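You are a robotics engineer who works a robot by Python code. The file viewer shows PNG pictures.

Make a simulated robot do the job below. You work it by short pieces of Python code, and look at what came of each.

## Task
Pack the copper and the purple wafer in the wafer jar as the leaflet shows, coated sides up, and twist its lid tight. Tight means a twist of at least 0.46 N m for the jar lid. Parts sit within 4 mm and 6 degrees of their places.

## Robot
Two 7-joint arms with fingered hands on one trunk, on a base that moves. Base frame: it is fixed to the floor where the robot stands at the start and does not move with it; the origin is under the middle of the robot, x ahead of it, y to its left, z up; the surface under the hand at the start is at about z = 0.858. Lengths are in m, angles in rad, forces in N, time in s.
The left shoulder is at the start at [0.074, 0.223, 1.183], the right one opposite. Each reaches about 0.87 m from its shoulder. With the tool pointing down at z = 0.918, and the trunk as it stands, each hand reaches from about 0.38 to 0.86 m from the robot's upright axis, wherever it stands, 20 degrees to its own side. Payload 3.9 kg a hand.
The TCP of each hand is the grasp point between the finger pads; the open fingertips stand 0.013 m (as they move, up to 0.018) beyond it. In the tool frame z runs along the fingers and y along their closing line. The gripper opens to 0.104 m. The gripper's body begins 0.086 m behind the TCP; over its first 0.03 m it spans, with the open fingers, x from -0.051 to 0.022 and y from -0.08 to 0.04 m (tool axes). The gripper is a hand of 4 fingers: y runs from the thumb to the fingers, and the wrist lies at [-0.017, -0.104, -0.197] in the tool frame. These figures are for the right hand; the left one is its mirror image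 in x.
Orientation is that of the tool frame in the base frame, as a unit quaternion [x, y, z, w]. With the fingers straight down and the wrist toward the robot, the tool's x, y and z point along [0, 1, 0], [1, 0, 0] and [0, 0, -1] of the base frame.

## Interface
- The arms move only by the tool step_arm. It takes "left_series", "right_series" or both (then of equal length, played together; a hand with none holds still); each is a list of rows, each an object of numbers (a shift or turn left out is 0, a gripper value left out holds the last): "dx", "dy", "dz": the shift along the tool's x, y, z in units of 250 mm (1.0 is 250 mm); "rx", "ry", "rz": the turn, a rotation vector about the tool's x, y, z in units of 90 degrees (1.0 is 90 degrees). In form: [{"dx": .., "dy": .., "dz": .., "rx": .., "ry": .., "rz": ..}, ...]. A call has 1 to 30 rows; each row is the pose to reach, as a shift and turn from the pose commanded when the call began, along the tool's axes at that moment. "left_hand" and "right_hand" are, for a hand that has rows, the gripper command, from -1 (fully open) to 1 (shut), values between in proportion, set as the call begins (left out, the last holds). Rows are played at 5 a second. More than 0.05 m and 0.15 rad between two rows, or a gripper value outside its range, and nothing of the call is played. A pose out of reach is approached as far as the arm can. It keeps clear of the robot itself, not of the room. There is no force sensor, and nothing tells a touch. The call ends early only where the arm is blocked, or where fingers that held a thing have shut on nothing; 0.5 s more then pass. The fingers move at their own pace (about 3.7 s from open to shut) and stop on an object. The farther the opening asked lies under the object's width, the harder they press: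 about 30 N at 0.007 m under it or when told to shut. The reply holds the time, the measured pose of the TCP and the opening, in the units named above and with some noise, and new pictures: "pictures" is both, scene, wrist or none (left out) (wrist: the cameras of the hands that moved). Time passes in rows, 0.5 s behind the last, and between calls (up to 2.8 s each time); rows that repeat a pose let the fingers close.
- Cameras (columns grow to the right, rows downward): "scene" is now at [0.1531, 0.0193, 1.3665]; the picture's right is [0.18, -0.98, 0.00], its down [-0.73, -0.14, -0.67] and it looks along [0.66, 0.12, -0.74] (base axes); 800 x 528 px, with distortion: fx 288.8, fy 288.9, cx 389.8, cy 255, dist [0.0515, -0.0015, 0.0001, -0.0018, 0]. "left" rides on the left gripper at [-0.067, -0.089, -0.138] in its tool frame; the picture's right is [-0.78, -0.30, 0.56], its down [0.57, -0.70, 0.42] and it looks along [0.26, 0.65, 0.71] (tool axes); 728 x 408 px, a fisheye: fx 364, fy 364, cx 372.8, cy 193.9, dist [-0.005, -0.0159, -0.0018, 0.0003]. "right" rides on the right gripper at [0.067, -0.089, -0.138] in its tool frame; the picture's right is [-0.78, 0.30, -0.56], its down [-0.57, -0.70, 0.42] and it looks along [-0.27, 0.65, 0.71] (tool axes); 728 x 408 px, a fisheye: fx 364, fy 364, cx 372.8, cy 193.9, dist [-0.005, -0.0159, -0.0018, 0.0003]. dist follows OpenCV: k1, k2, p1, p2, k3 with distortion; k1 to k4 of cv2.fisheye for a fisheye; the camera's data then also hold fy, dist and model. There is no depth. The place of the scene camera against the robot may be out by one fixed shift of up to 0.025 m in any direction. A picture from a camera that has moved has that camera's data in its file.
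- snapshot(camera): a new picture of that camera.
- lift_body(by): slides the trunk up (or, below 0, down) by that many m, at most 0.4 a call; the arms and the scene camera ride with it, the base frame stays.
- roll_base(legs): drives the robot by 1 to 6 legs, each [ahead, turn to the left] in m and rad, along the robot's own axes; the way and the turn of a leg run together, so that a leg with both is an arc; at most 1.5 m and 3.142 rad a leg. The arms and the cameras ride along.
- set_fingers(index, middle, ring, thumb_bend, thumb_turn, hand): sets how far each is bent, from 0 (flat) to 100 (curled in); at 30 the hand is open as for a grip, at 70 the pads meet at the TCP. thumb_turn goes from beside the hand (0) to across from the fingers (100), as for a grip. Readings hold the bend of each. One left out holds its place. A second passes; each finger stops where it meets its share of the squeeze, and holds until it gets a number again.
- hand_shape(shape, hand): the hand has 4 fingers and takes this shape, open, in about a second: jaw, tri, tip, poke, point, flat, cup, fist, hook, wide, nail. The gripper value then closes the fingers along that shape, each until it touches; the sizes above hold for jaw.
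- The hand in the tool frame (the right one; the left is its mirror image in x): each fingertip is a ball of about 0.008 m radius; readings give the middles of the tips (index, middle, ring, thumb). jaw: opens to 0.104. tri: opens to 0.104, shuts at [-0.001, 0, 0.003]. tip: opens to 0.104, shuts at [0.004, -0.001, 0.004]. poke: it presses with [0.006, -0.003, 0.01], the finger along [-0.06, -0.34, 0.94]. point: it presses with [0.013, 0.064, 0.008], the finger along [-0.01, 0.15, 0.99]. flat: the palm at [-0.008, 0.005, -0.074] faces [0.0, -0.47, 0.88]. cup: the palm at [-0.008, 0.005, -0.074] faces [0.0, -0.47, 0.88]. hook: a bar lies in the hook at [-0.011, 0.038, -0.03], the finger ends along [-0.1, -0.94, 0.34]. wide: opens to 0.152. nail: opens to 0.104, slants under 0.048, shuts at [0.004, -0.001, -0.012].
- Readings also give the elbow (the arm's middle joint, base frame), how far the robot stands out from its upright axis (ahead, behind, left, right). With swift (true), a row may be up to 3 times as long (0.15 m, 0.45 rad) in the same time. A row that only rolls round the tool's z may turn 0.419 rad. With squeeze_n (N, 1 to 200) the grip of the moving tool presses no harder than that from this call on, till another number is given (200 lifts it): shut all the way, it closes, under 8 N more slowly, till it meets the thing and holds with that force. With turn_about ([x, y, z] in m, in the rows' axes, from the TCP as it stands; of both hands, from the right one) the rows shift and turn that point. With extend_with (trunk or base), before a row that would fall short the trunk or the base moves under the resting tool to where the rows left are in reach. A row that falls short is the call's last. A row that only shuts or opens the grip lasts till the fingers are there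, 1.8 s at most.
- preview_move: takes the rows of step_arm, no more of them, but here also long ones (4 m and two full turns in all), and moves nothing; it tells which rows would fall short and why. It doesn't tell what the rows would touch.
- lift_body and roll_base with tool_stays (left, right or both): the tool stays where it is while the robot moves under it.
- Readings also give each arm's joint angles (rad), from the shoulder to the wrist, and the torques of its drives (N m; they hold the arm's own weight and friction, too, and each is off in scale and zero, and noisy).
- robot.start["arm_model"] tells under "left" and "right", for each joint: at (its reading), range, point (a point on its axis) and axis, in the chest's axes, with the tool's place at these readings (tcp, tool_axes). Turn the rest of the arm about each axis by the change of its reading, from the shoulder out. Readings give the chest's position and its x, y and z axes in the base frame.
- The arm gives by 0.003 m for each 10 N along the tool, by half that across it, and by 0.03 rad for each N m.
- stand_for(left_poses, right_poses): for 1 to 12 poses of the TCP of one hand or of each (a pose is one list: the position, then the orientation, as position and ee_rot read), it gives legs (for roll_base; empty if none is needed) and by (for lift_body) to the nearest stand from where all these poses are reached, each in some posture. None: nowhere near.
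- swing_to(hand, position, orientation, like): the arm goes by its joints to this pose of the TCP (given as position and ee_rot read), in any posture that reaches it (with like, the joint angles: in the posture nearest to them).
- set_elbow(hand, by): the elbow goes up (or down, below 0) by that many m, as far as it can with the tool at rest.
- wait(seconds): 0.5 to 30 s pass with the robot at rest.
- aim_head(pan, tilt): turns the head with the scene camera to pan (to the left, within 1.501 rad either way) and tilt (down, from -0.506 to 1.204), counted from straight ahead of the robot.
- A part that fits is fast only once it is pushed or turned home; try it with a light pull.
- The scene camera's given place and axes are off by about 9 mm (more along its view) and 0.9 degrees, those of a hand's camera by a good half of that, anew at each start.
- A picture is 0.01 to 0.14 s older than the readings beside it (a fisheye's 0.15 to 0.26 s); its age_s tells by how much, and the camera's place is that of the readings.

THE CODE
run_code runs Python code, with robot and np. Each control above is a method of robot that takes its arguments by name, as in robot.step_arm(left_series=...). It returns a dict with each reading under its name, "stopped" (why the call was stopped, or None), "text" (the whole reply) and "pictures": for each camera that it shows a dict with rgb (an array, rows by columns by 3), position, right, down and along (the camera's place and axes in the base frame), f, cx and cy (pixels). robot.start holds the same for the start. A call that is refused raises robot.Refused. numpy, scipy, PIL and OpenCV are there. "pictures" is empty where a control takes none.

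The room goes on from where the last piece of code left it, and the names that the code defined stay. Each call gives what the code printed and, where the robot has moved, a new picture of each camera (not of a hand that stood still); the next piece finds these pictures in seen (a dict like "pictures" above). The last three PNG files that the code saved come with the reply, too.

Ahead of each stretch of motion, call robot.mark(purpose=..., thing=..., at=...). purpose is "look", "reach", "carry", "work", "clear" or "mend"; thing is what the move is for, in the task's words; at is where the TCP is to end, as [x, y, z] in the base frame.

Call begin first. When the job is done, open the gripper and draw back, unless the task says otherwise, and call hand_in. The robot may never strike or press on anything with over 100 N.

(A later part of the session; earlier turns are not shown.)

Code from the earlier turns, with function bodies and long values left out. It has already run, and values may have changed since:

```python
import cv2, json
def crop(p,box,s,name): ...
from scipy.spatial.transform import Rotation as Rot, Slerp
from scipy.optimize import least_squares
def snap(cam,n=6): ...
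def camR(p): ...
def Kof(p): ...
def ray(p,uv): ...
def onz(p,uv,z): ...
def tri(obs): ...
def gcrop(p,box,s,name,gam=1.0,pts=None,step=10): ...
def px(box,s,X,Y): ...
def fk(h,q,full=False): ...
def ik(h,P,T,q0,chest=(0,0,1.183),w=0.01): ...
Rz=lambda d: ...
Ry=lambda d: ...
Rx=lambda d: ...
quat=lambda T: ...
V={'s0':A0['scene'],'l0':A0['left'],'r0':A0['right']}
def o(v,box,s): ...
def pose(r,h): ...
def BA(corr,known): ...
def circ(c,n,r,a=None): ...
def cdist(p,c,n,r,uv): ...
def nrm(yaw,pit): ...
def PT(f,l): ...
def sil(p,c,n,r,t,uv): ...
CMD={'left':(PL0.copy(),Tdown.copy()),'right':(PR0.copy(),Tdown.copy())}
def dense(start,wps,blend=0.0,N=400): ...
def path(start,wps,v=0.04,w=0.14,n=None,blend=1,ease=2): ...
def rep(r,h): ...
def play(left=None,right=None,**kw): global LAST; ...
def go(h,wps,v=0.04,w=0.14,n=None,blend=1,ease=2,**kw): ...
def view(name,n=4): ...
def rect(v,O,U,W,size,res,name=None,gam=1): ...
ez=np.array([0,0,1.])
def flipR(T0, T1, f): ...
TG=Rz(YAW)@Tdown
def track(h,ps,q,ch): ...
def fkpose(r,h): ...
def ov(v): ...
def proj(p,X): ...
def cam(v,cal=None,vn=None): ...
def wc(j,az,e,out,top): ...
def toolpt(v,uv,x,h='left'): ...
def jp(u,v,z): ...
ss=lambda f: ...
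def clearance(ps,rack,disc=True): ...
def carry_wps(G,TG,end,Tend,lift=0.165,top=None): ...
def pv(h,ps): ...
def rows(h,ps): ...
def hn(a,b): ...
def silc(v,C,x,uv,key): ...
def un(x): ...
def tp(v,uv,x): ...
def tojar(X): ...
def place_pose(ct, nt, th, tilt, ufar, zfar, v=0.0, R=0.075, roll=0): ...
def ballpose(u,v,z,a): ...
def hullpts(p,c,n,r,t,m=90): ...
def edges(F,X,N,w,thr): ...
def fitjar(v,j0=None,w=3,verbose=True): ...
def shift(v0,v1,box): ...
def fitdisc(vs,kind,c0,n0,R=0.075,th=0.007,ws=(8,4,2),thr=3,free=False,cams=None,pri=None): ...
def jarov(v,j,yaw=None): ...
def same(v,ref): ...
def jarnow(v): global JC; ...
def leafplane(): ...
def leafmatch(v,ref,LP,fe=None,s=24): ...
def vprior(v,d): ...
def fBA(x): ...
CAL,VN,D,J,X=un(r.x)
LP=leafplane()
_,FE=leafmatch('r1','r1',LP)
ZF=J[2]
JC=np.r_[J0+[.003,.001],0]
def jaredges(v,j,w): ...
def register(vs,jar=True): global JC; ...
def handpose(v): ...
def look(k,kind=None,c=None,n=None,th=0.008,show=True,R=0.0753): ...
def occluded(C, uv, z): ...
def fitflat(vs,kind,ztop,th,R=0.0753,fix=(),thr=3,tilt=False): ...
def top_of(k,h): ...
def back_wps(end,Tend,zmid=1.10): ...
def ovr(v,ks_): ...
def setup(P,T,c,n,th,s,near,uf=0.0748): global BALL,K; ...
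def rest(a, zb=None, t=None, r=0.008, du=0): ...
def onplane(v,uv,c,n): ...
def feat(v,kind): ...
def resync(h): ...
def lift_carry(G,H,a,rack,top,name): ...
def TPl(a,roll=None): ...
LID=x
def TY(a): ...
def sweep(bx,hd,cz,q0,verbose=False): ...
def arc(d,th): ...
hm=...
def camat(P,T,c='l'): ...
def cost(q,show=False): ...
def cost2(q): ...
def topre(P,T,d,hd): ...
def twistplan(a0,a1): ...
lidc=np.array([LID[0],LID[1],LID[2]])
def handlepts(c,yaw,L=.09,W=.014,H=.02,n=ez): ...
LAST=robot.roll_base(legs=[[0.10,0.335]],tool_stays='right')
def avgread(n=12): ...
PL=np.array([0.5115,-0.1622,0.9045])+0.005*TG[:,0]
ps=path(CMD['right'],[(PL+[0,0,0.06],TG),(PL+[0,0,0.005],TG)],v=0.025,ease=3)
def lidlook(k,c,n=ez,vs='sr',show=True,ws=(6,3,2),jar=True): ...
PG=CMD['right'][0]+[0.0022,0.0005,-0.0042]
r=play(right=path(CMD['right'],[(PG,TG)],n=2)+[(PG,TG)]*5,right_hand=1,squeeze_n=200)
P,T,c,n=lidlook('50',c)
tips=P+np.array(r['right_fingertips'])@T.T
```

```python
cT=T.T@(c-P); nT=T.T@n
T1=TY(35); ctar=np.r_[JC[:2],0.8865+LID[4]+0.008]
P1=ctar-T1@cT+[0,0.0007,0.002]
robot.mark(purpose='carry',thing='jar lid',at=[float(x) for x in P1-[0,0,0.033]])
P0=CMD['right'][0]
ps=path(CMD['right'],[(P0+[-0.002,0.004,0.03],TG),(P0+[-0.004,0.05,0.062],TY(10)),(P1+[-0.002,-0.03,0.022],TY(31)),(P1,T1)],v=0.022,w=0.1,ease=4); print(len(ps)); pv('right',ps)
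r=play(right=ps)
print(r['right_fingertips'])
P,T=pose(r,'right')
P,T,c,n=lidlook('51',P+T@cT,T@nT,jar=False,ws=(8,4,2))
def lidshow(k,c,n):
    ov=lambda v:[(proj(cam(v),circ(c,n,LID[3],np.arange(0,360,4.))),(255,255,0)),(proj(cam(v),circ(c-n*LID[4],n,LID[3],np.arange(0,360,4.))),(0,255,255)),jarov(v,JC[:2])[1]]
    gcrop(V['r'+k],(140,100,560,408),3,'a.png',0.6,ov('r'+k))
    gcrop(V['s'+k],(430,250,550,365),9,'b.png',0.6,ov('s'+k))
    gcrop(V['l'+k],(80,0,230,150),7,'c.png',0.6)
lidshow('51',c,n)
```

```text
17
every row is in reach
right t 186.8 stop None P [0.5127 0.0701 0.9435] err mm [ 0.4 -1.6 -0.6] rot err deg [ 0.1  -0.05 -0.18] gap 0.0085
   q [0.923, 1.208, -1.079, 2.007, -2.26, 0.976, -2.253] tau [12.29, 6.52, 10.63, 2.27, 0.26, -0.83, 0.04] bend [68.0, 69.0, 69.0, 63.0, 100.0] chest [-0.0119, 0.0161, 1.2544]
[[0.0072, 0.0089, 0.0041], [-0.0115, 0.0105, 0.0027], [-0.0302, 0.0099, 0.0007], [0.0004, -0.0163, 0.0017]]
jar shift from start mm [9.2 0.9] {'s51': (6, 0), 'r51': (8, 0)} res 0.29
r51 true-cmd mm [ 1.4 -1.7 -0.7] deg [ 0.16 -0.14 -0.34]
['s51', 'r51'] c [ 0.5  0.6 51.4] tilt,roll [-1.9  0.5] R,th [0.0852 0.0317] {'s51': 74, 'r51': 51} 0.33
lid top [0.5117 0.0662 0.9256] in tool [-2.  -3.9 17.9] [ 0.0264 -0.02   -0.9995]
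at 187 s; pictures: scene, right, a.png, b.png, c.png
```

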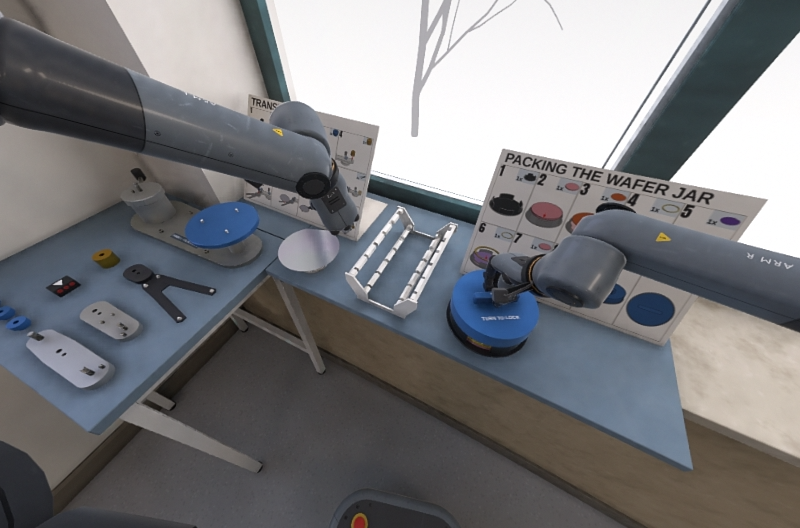

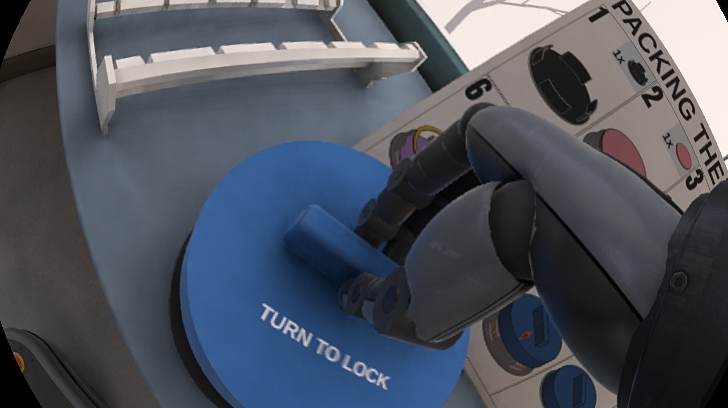

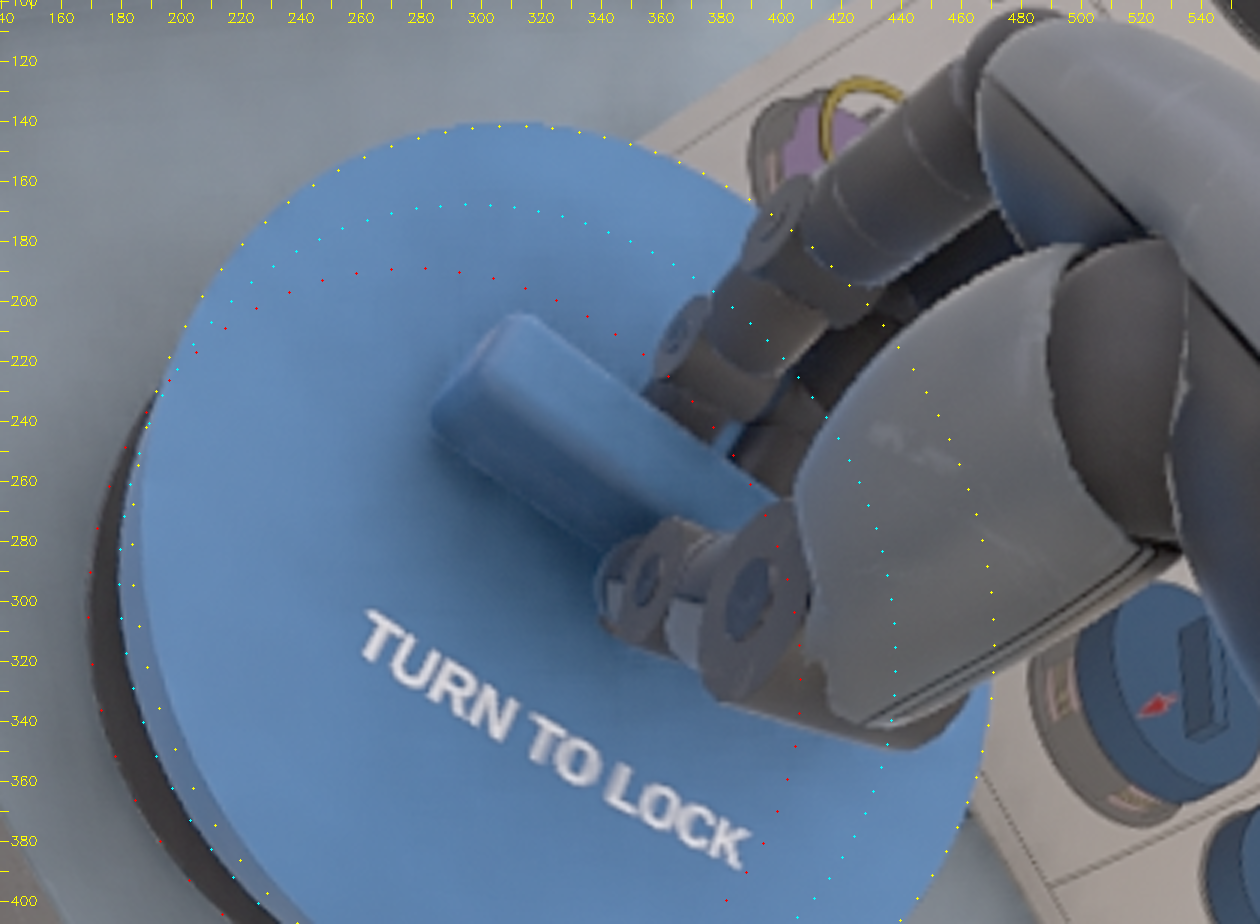

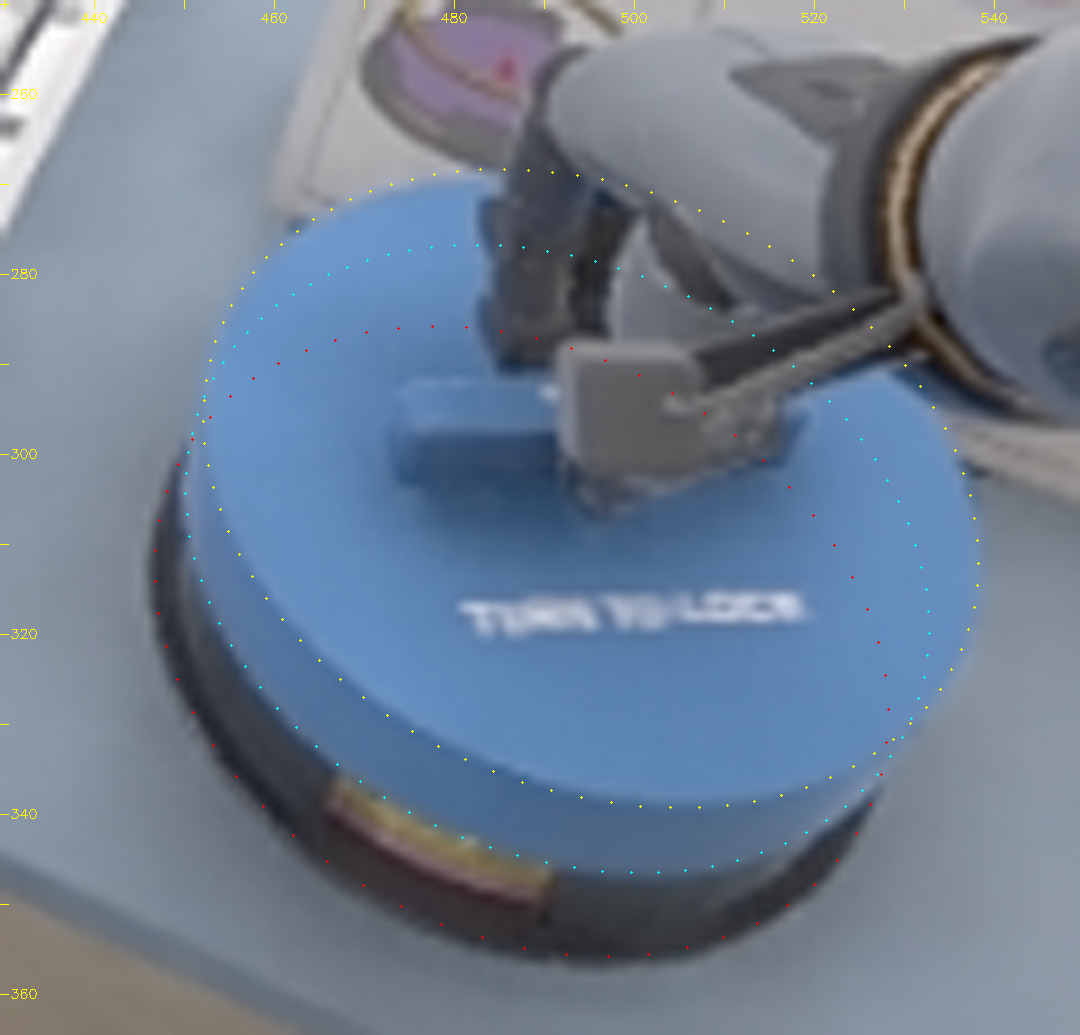

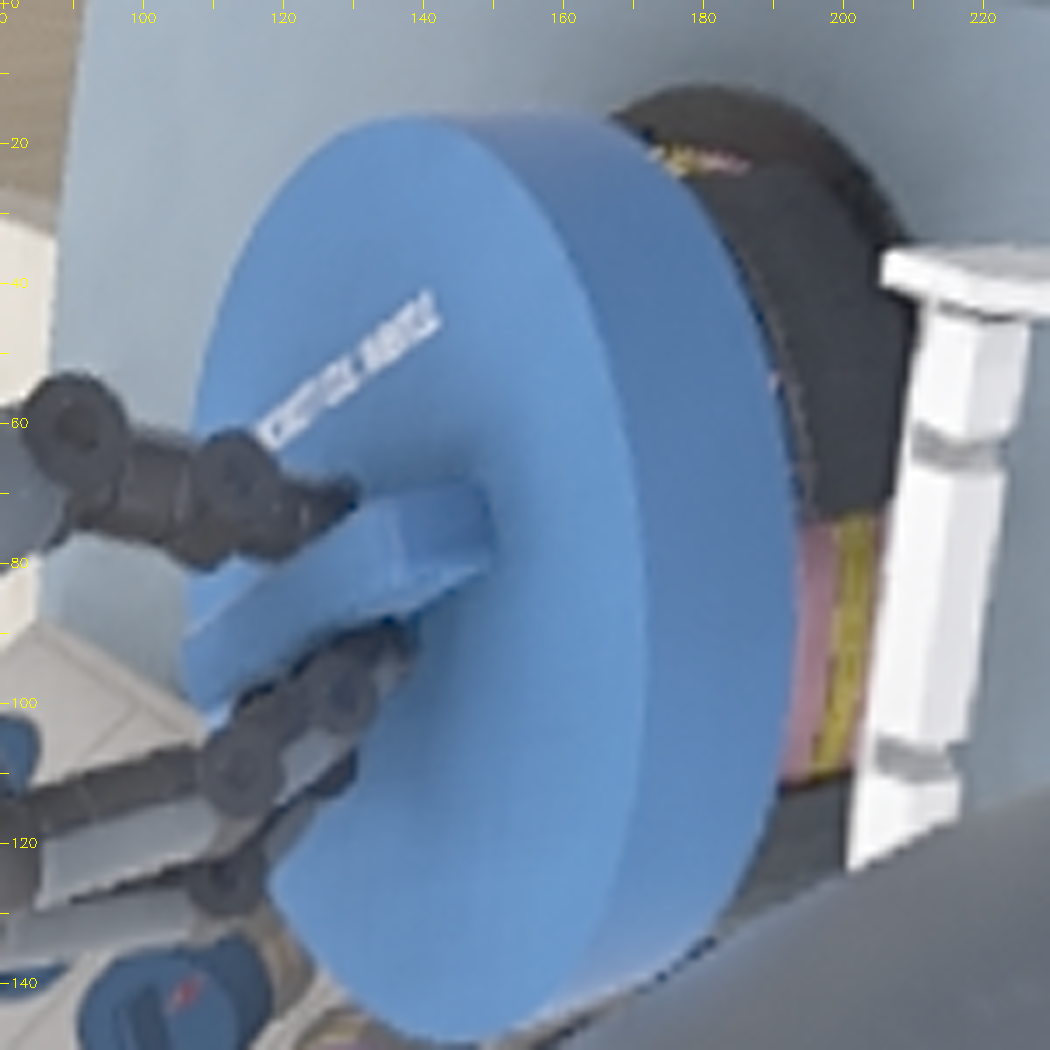

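```python
def setcam(v,C):
    VN[v]=np.zeros(6); cam(v); R0=V[v]['R0']
    VN[v]=np.r_[Rot.from_matrix(R0.T@C['R']).as_rotvec(),R0.T@(C['position']-V[v]['position'])]-CAL[v[0]]
def shift(v0,v1,box):
    x0,y0,x1,y1=box; g=lambda v:V[v]['rgbf'][y0:y1,x0:x1].mean(2).astype(np.float32)
    M=np.eye(2,3,dtype=np.float32); cc,M=cv2.findTransformECC(g(v0),g(v1),M,cv2.MOTION_TRANSLATION,(3,100,1e-6),None,1); return M[:,2].round(2),round(cc,3)
print(shift('s50','s51',(345,210,440,320)),shift('s50','s51',(560,160,760,215)),shift('s48','s50',(345,210,440,320)))
print(shift('l48','l51',(215,20,400,100)),shift('l48','l51',(420,280,600,400)))
for v in ('s48','s49','s50','s51'): print(v,cam(v)['position'],proj(cam(v),jp(0,0,.9)))
# register left on leaflet + known pad, lid and flange
VN['l48']=np.zeros(6)
objs=[('pink2',jp(.0016,.0004,ZF+.0262),.0756,.001),('blue',np.array([0.5113,-0.1622,0.8711]),LID[3],LID[4])]
for w in (8,4,2):
    C=cam('l48'); M=leafmatch('l48','r1',LP,FE)[0]
    UV=[edges(feat('l48',k),*hullpts(C,c_,ez,R_,t_),w,3) for k,c_,R_,t_ in objs]
    def f(d):
        C=cam('l48',None,{'l48':d}); res=[vprior('l48',d)]+[sil(C,c_,ez,R_,t_,uv)/.5 for (k,c_,R_,t_),uv in zip(objs,UV)]
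        if M: res.append(((proj(C,[a for a,b in M.values()])-[b for a,b in M.values()])/0.4).ravel())
        return np.concatenate(res)
    rr=least_squares(f,VN['l48'],loss='cauchy',x_scale=.002); VN['l48']=rr.x; print(rr.x,len(M),[len(u) for u in UV],np.median(abs(rr.fun)))
```

```text
(array([ 0.01, -0.01], dtype=float32), 0.995) (array([ 0.2 , -0.05], dtype=float32), 0.968) (array([-0.08,  0.  ], dtype=float32), 0.997)
(array([0.04, 0.77], dtype=float32), 0.983) (array([-0.42, -0.24], dtype=float32), 0.98)
s48 [0.1093 0.0889 1.4314] [[490.9879 307.5111]]
s49 [0.1097 0.089  1.4311] [[490.9083 307.513 ]]
s50 [0.1099 0.0891 1.431 ] [[490.9038 307.5356]]
s51 [0.1075 0.0884 1.4336] [[491.0392 307.2308]]
[-0.0002 -0.0018 -0.0026  0.0061  0.0005  0.0012] 18 [90, 72] 0.4045016897548095
[ 0.0003 -0.0023 -0.0029  0.0062  0.0005  0.0016] 18 [90, 74] 0.3536357178575287
[ 0.0005 -0.0025 -0.0027  0.0064  0.0007  0.0016] 18 [90, 76] 0.33937287415493955
at 187 s; pictures: none, as the robot has not moved
```

```python
def regstatic(v,ref):
    g=lambda v:cv2.cvtColor(V[v]['rgbf'].clip(0,255).astype(np.uint8),cv2.COLOR_RGB2GRAY)
    a,b_=g(ref),g(v); b_=(b_*np.median(a.astype(float)[b_>20]/b_[b_>20])).clip(0,255).astype(np.uint8)
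    m=np.full(a.shape,255,np.uint8)
    if v[0]=='l': cv2.fillPoly(m,[hm.astype(np.int32)],0); m=cv2.erode(m,np.ones((25,25))); m[:,:60]=0; m[:,680:]=0; m[300:,:380]=0
    else: m[:230,:380]=0; m[440:]=0; m[:140]=0
    p0=cv2.goodFeaturesToTrack(a,300,0.02,6,mask=m); p1,st,er=cv2.calcOpticalFlowPyrLK(a,b_,p0,None,winSize=(13,13),maxLevel=1)
    ok=(st.ravel()==1)&(er.ravel()<7)&(np.linalg.norm(p1-p0,axis=2).ravel()<5); p0=p0[ok,0].astype(float); p1=p1[ok,0]
    X=onz(cam(ref),p0,0.9); setcam(v,cam(ref)); d0=VN[v].copy()
    rr=least_squares(lambda d:np.r_[((proj(cam(v,None,{v:d}),X)-p1)/.2).ravel(),(d-d0)/.003],d0,loss='cauchy',x_scale=.002); VN[v]=rr.x
    return ok.sum(),np.median(abs(rr.fun)).round(2)
def regright(v):
    VN[v]=np.zeros(6)
    for w in (0,4,2):
        M=leafmatch(v,'r1',LP,FE)[0]; E=jaredges(v,JC[:2],w) if w else []
        def f(d):
            C=cam(v,None,{v:d}); res=[vprior(v,d)]
            if M: res.append(((proj(C,[a for a,b in M.values()])-[b for a,b in M.values()])/0.4).ravel())
            if len(E): res.append(sil(C,np.r_[JC[:2],J[2]-.0015],ez,J[3],.003,E)/0.6)
            return np.concatenate(res)
        rr=least_squares(f,VN[v],loss='cauchy' if w else 'soft_l1',x_scale=.002); VN[v]=rr.x
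    return len(M),len(E),np.median(abs(rr.fun)).round(2)
print(regstatic('s51','s50'),regstatic('l51','l48'),regright('r51'))
P,T=handpose('r51')
for vs in (['s51','l51'],['s51','r51'],['s51','l51','r51']):
    c_,n=fitdisc(vs,'blue',c-n*LID[4]/2,n,R=LID[3],th=LID[4],ws=(4,3,2)); c=c_+n*LID[4]/2
    print('  bottom',tojar(c-n*LID[4]).round(1),'in tool',(T.T@(c-P)*1000).round(1),(T.T@n).round(4))
print(regstatic('l50','l48')); _=fitdisc(['s50','l50','r50'],'blue',np.array([0.5099,-0.1623,0.8712]),ez,R=LID[3],th=LID[4],ws=(4,3,2))
```

```text
(np.int64(200), np.float64(0.11)) (np.int64(99), np.float64(0.32)) (8, 35, np.float64(0.43))
r51 true-cmd mm [ 1.2 -2.2 -0.8] deg [ 0.27 -0.2  -0.2 ]
['s51', 'l51'] c [ 0.4  0.5 52. ] tilt,roll [0.1 1.4] R,th [0.0852 0.0317] {'s51': 74, 'l51': 81} 0.13
  bottom [ 0.4  0.1 36.1] in tool [-1.8 -3.1 17.2] [ 0.0218  0.02   -0.9996]
['s51', 'r51'] c [ 0.6  0.6 52.2] tilt,roll [-0.4  0.6] R,th [0.0852 0.0317] {'s51': 74, 'r51': 51} 0.24
  bottom [ 0.7  0.4 36.4] in tool [-2.  -3.1 16.9] [ 0.0144  0.0044 -0.9999]
['s51', 'l51', 'r51'] c [ 0.7  0.8 52.2] tilt,roll [-0.2  1.2] R,th [0.0852 0.0317] {'s51': 74, 'l51': 81, 'r51': 51} 0.21
  bottom [ 0.7  0.4 36.3] in tool [-1.7 -2.8 17. ] [ 0.0213  0.0141 -0.9997]
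(np.int64(118), np.float64(0.3))
['s50', 'l50', 'r50'] c [ -10.7 -227.4   12.8] tilt,roll [0.1 0.1] R,th [0.0852 0.0317] {'s50': 76, 'l50': 69, 'r50': 51} 0.23
at 187 s; pictures: none, as the robot has not moved
```

```python
def align(n,m=ez):
    ax=np.cross(n,m); return Rot.from_rotvec(ax/np.linalg.norm(ax)*np.arcsin(np.linalg.norm(ax))).as_matrix()
bot=c-n*LID[4]; dR=align(n); P0,T0=CMD['right']
def lidto(zb): return (np.r_[JC[:2],ZF+zb]+dR@(P0-bot),dR@T0)
robot.mark(purpose='carry',thing='jar lid',at=[float(x) for x in lidto(0.003)[0]])
ps=path(CMD['right'],[lidto(0.031),lidto(0.006)],v=0.004,w=0.02,ease=2); print(len(ps))
r=play(right=ps)
HIST=[]
def lidlook2(k,c,n,show=True,ws=(5,3,2)):
    global JC
    for a in 'slr': view(a+k)
    print(regstatic('s'+k,'s50'),regstatic('l'+k,'l48'),end=' ')
    j=JC[:2].copy()
    for w in (4,2):
        E={v:jaredges(v,j,w) for v in ('s'+k,'l'+k)}; Cs={v:cam(v) for v in E}
        rr=least_squares(lambda j:np.concatenate([sil(Cs[v],np.r_[j,J[2]-.0015],ez,J[3],.003,E[v]) for v in E if len(E[v])]+[(j-JC[:2])*50]),j,loss='cauchy',f_scale=.4,x_scale=.001); j=rr.x
    print('jar moved',((j-JC[:2])*1000).round(1),{v:len(E[v]) for v in E})
    VN['r'+k]=np.zeros(6)
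    c_,n=fitdisc(['s'+k,'l'+k],'blue',c-n*LID[4]/2,n,R=LID[3],th=LID[4],ws=ws); c=c_+n*LID[4]/2
    P,T=pose(LAST,'right')
    print('  bottom',tojar(c-n*LID[4]).round(1),'in tool',(T.T@(c-P)*1000).round(1),(T.T@n).round(4),'tips',LAST['right_fingertips'])
    HIST.append((k,c,n,LAST,CMD['right']))
    if show:
        gcrop(V['s'+k],(430,250,550,365),9,'b.png',0.6)
        gcrop(V['l'+k],(80,0,230,150),7,'c.png',0.6)
    return c,n
c,n=lidlook2('52',jp(0,0,ZF+.006+LID[4]),ez)
```

```text
10
right t 188.9 stop None P [0.5124 0.07   0.9145] err mm [ 0.6 -0.2  0.6] rot err deg [-0.47  0.16 -0.18] gap 0.0085
   q [0.878, 1.18, -1.105, 1.972, -2.318, 0.92, -2.239] tau [12.43, 5.99, 10.61, 2.53, 0.31, -0.75, 0.04] bend [68.0, 69.0, 69.0, 63.0, 100.0] chest [-0.012, 0.016, 1.2543]
(np.int64(207), np.float64(0.09)) (np.int64(102), np.float64(0.3)) jar moved [-0.5  0.1] {'s52': 76, 'l52': 32}
['s52', 'l52'] c [-0.6 -0.3 23.6] tilt,roll [0.2 0.3] R,th [0.0852 0.0317] {'s52': 75, 'l52': 77} 0.25
  bottom [-0.7 -0.3  7.7] in tool [-3.4 -3.8 16.7] [ 0.0173  0.0066 -0.9998] tips [[0.0072, 0.0089, 0.0041], [-0.0115, 0.0105, 0.0027], [-0.0302, 0.0099, 0.0007], [0.0004, -0.0163, 0.0017]]
at 189 s; pictures: scene, right, b.png, c.png
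```

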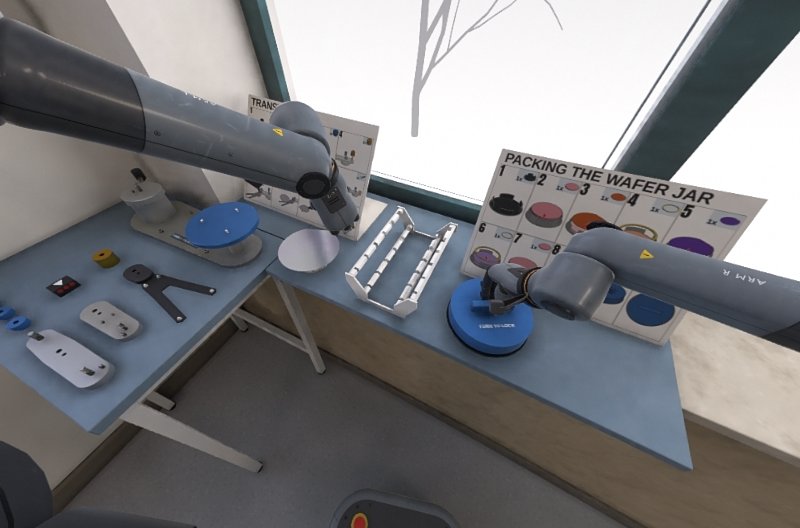

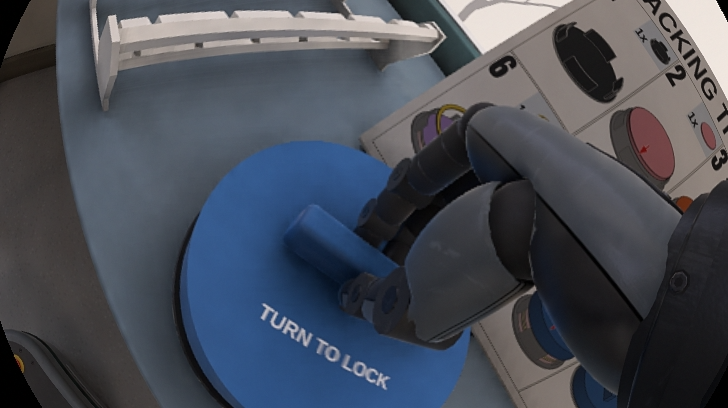

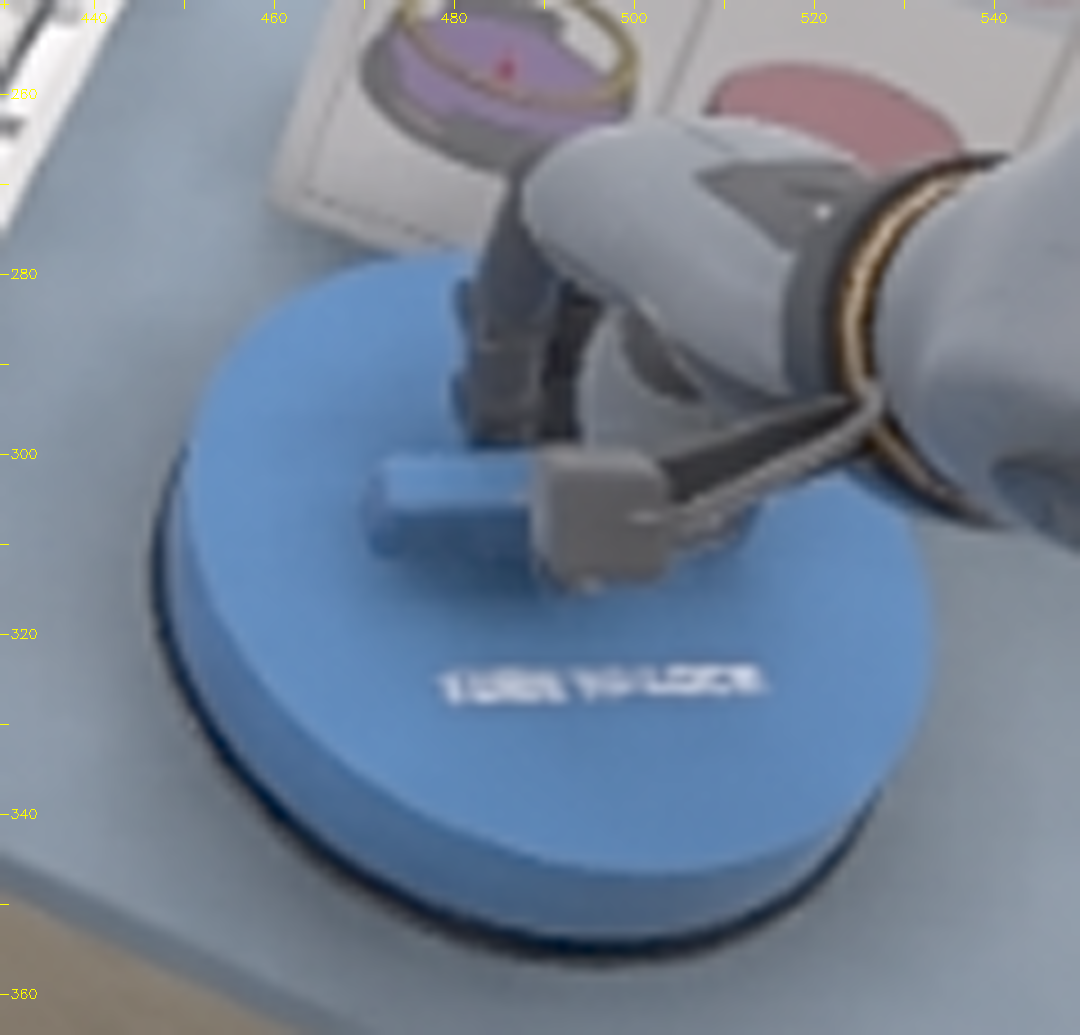

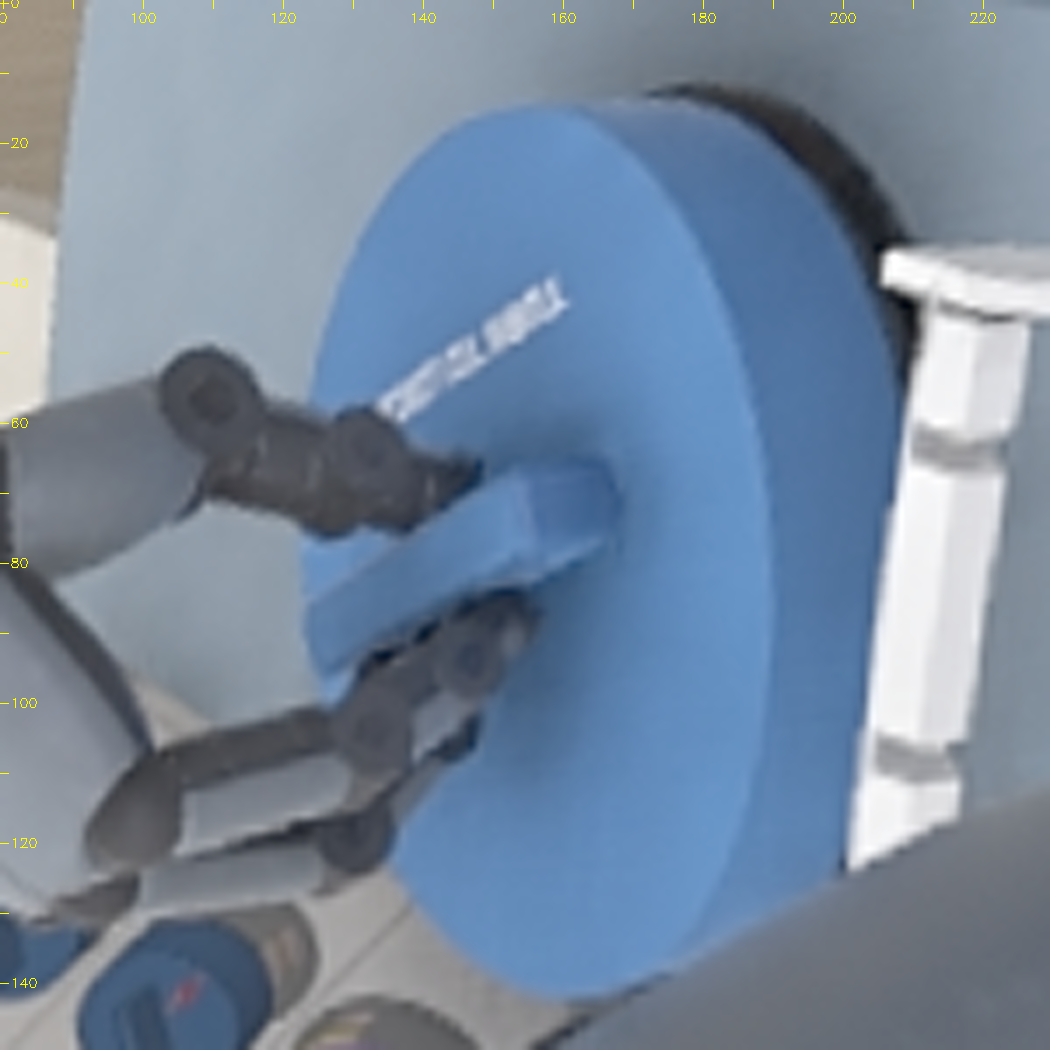

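```python
Rfree=LAST
P0,T0=CMD['right']
r=go('right',[(P0+[0.0002,0.0002,-0.008],T0)],n=4,ease=1)
c,n=lidlook2('53',jp(0,0,ZF+.003+LID[4]),ez)
def jac(r,h='right'):
    q=np.array(r[h+'_joint angles'],float); C=np.array(r['chest axes']).T; p,t=fk(h,q); Jm=[]
    for i in range(7):
        d=np.zeros(7); d[i]=1e-5; p2,t2=fk(h,q+d); Jm.append(np.r_[C@(p2-p),C@Rot.from_matrix(t2@t.T).as_rotvec()]/1e-5)
    return np.array(Jm)
print(jac(r).round(3)); print(np.array(r['right_joint torques'])-Rfree['right_joint torques'])
```

```text
right t 190.1 stop None P [0.5129 0.0694 0.9115] err mm [ 0.9 -1.   5.6] rot err deg [ 0.3  -0.11 -0.28] gap 0.0085
   q [0.869, 1.176, -1.108, 1.965, -2.332, 0.902, -2.236] tau [10.63, 5.1, 7.69, 1.51, 0.2, -0.43, -0.02] bend [69.0, 69.0, 70.0, 63.0, 100.0] chest [-0.0145, 0.0153, 1.2536]
(np.int64(205), np.float64(0.17)) (np.int64(100), np.float64(0.24)) jar moved [-0.2 -0.6] {'s53': 78, 'l53': 32}
['s53', 'l53'] c [ 0.4 -0.6 18.4] tilt,roll [-0.6  0.3] R,th [0.0852 0.0317] {'s53': 75, 'l53': 69} 0.15
  bottom [ 0.6 -0.7  2.6] in tool [-3.5 -3.6 18.8] [ 0.0321  0.0073 -0.9995] tips [[0.0072, 0.0089, 0.0041], [-0.0115, 0.0105, 0.0027], [-0.0299, 0.0084, -0.001], [0.0004, -0.0163, 0.0017]]
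[[ 0.257  0.228  0.426  0.312 -0.903  0.295]
 [ 0.32  -0.46   0.032 -0.536 -0.424 -0.73 ]
 [ 0.267  0.197  0.417  0.742 -0.649 -0.168]
 [-0.409  0.222  0.106  0.3    0.097  0.949]
 [-0.196  0.056  0.003  0.269  0.946 -0.182]
 [ 0.006 -0.205 -0.08  -0.869  0.157 -0.469]
 [-0.009  0.036  0.011  0.492  0.363 -0.791]]
[-1.8  -0.89 -2.92 -1.02 -0.11  0.32 -0.06]
at 190 s; pictures: scene, right, b.png, c.png
```

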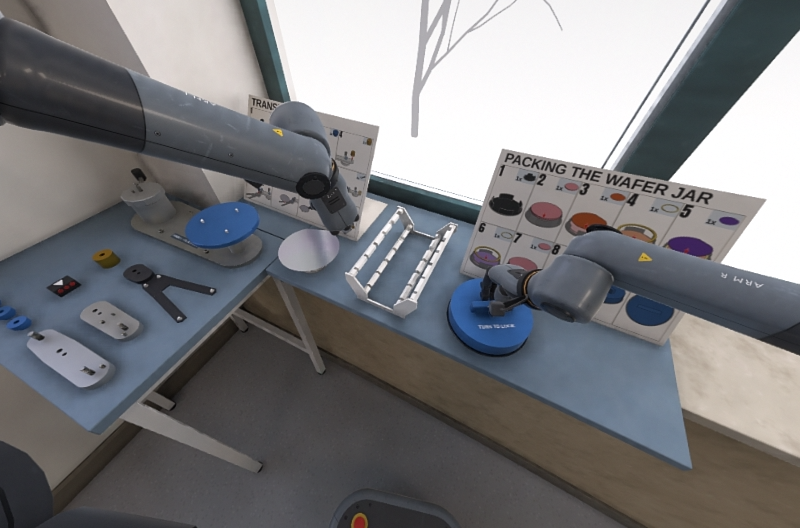

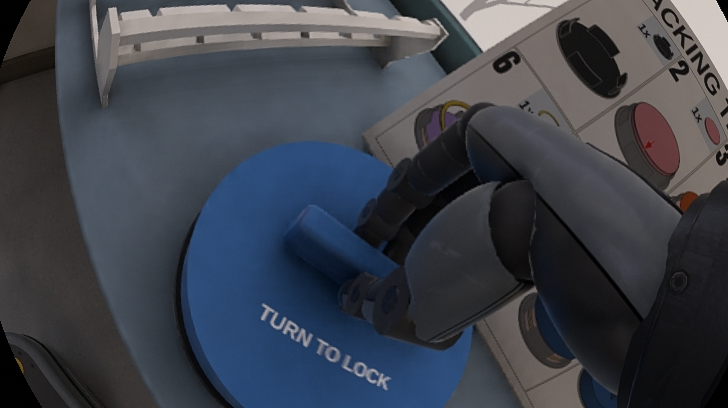

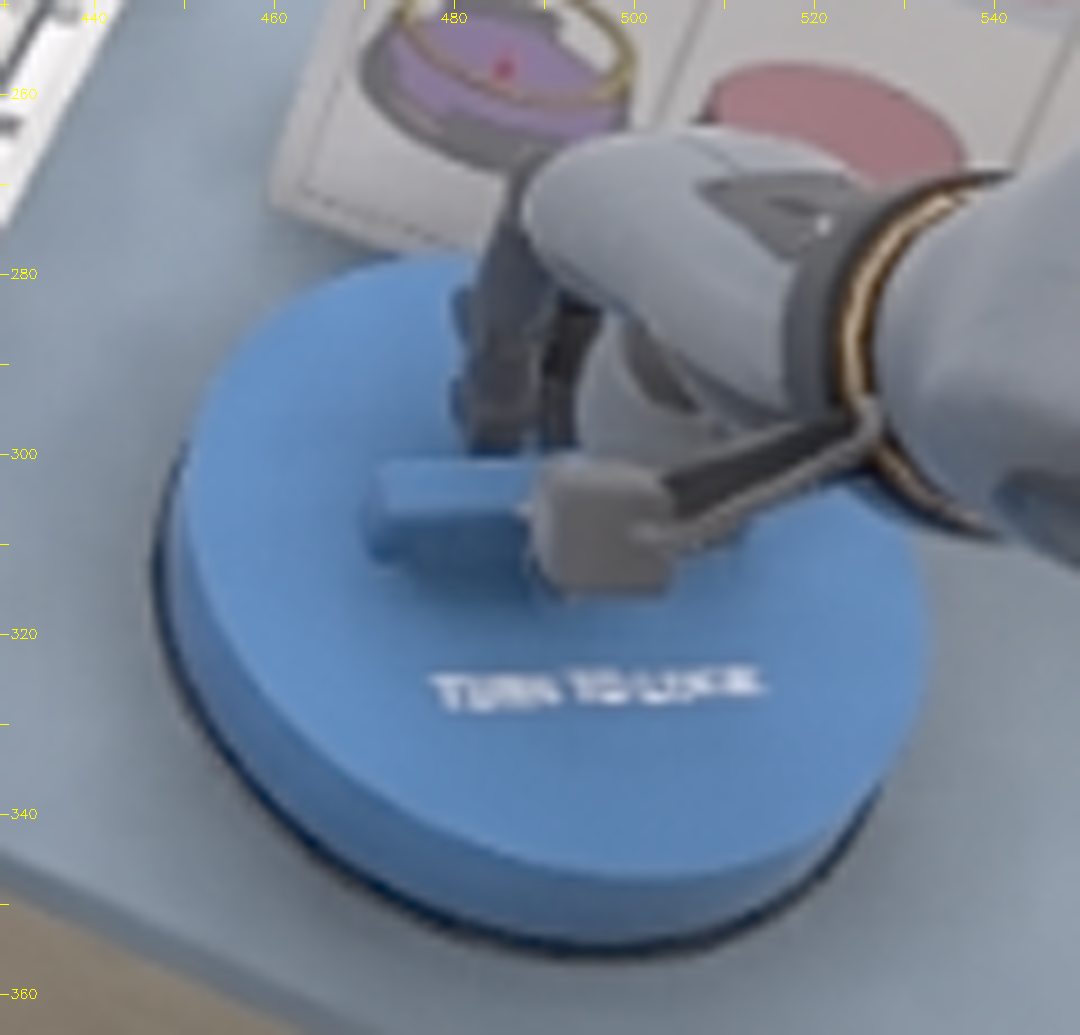

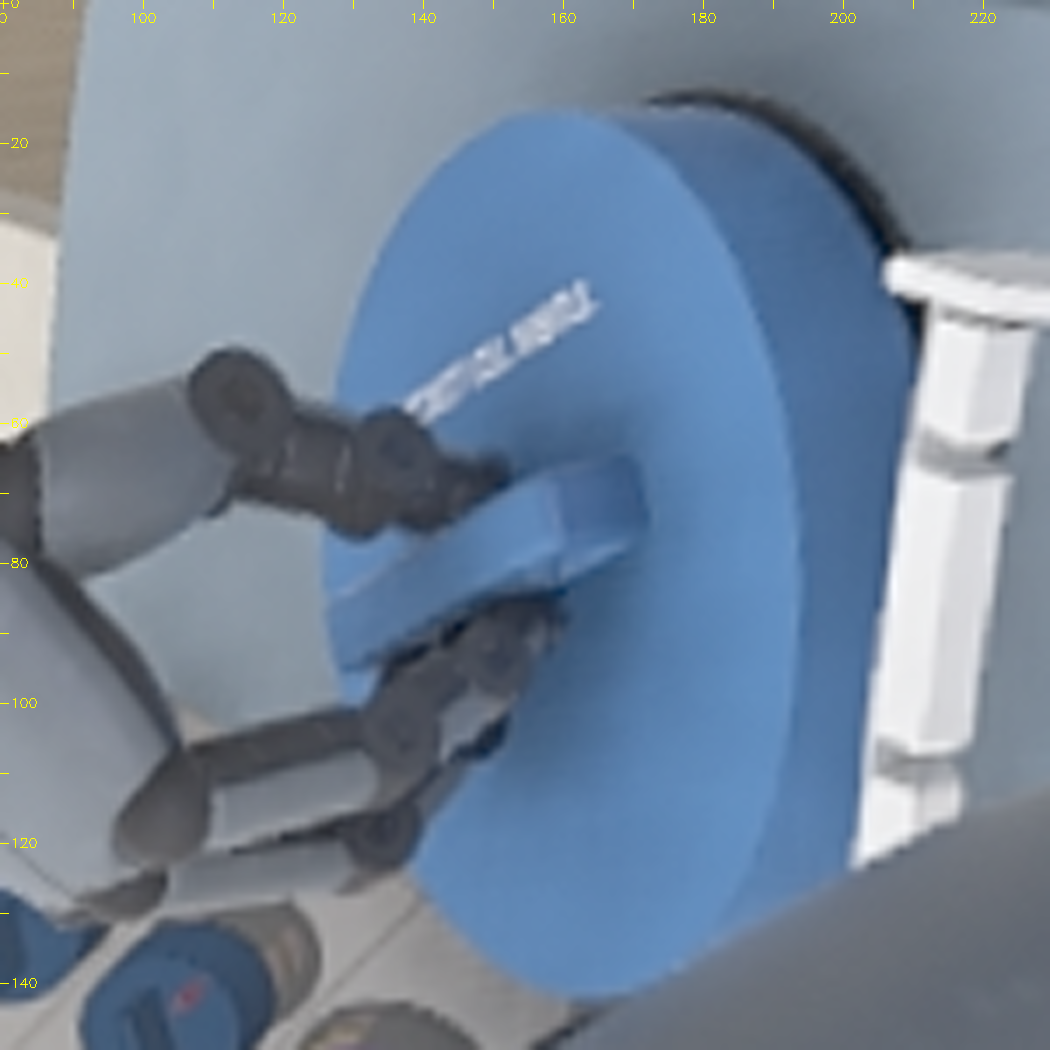

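```python
PS,TS=CMD['right']; AX=PS+TS@np.array([-0.0026,-0.0034,0.017]); Rseat=LAST
def tw(a,dz=0,dxy=(0,0)): return (AX+Rz(-a)@(PS-AX)+np.r_[dxy,dz],Rz(-a)@TS)
def lidtex(v):
    C=camat(np.zeros(3),np.eye(3),'r'); a,b_=np.meshgrid(np.arange(-.055,.05,.0003),np.arange(-.066,-.030,.0003))
    uv=proj(C,np.stack([a.ravel(),b_.ravel(),np.full(a.size,.017)],1)).reshape(*a.shape,2).astype(np.float32)
    return cv2.remap(V[v]['rgbf'][...,0].astype(np.float32),uv[...,0],uv[...,1],cv2.INTER_CUBIC)
def inhand(v,ref='r52'):
    # lid pose in the hand from its outline and its lettering
    C=camat(np.zeros(3),np.eye(3),'r'); c0=np.array([-0.002,-0.0031,0.017]); n0=np.array([0.02,0.01,-1]); n0/=np.linalg.norm(n0)
    g=lambda v:(V[v]['rgbf'][...,0]*(230/V[v]['rgbf'][300:395,255:395,0].max())).clip(0,255).astype(np.uint8)
    m=np.zeros((408,728),np.uint8); cv2.fillPoly(m,[np.array([(255,315),(267,298),(396,375),(388,395)])],255)
    p0=cv2.goodFeaturesToTrack(g(ref),60,0.05,3,mask=m); p1,st,er=cv2.calcOpticalFlowPyrLK(g(ref),g(v),p0,None,winSize=(17,17),maxLevel=2)
    ok=st.ravel()==1; p0=p0[ok,0].astype(float); p1=p1[ok,0]
    d=ray(C,p0); X=C['position']+d*(((c0-C['position'])@n0)/(d@n0))[:,None]; x=np.zeros(6)
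    for w in (8,3):
        Rr=Rot.from_rotvec(x[3:]).as_matrix(); uv=edges(feat(v,'blue'),*hullpts(C,c0+x[:3]-Rr@n0*LID[4]/2,Rr@n0,LID[3],LID[4],200),w,5)
        def f(x):
            Rr=Rot.from_rotvec(x[3:]).as_matrix()
            return np.r_[(proj(C,c0+x[:3]+(X-c0)@Rr.T)-p1).ravel(),sil(C,c0+x[:3]-Rr@n0*LID[4]/2,Rr@n0,LID[3],LID[4],uv)]
        rr=least_squares(f,x,loss='soft_l1' if w>3 else 'cauchy',f_scale=.4,x_scale=.002); x=rr.x
    print(v,'lid in hand: shift mm',(x[:3]*1000).round(2),'rot deg',np.degrees(x[3:]).round(2),np.median(abs(rr.fun)).round(2)); return x
for v in ('r50','r51','r52','r53'): inhand(v)
robot.mark(purpose='work',thing='jar lid',at=[float(x) for x in tw(45,-.002)[0]])
r=go('right',[tw(15,-.0015),tw(30,-.002),tw(45,-.0022)],w=0.11,ease=2)
c,n=lidlook2('54',c,ez); x=inhand('r54')
```

```text
r50 lid in hand: shift mm [ 0.9  -1.14 -0.83] rot deg [ 0.13  1.29 -1.77] 0.29
r51 lid in hand: shift mm [ 0.84 -0.53 -0.91] rot deg [ 1.21  0.61 -0.29] 0.23
r52 lid in hand: shift mm [ 0.86 -0.54 -0.96] rot deg [ 1.06  0.57 -0.21] 0.22
r53 lid in hand: shift mm [ 0.66 -0.73 -1.37] rot deg [ 0.81 -0.25 -0.12] 0.22
right t 192.5 stop None P [0.5163 0.0674 0.909 ] err mm [ 2.1 -1.   5.3] rot err deg [-0.04 -0.31 -0.14] gap 0.0085
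   q [0.867, 0.916, -1.045, 1.944, -2.606, 1.578, -1.494] tau [9.75, 2.91, 6.15, 2.3, 0.92, -0.2, -0.02] bend [69.0, 69.0, 70.0, 63.0, 100.0] chest [-0.0146, 0.0151, 1.2536]
(np.int64(213), np.float64(0.23)) (np.int64(96), np.float64(0.33)) jar moved [-0.4 -0.4] {'s54': 77, 'l54': 25}
['s54', 'l54'] c [ 0.6 -0.7 17.1] tilt,roll [-0.2  0.4] R,th [0.0852 0.0317] {'s54': 65, 'l54': 65} 0.13
  bottom [ 0.6 -0.8  1.3] in tool [-3.5 -3.8 17.6] [ 0.0263  0.0087 -0.9996] tips [[0.0072, 0.0089, 0.0041], [-0.0115, 0.0105, 0.0027], [-0.0299, 0.0084, -0.001], [0.0004, -0.0163, 0.0017]]
r54 lid in hand: shift mm [ 0.53 -0.81 -1.64] rot deg [ 0.89 -0.08 -0.71] 0.27
at 192 s; pictures: scene, right, b.png, c.png
```

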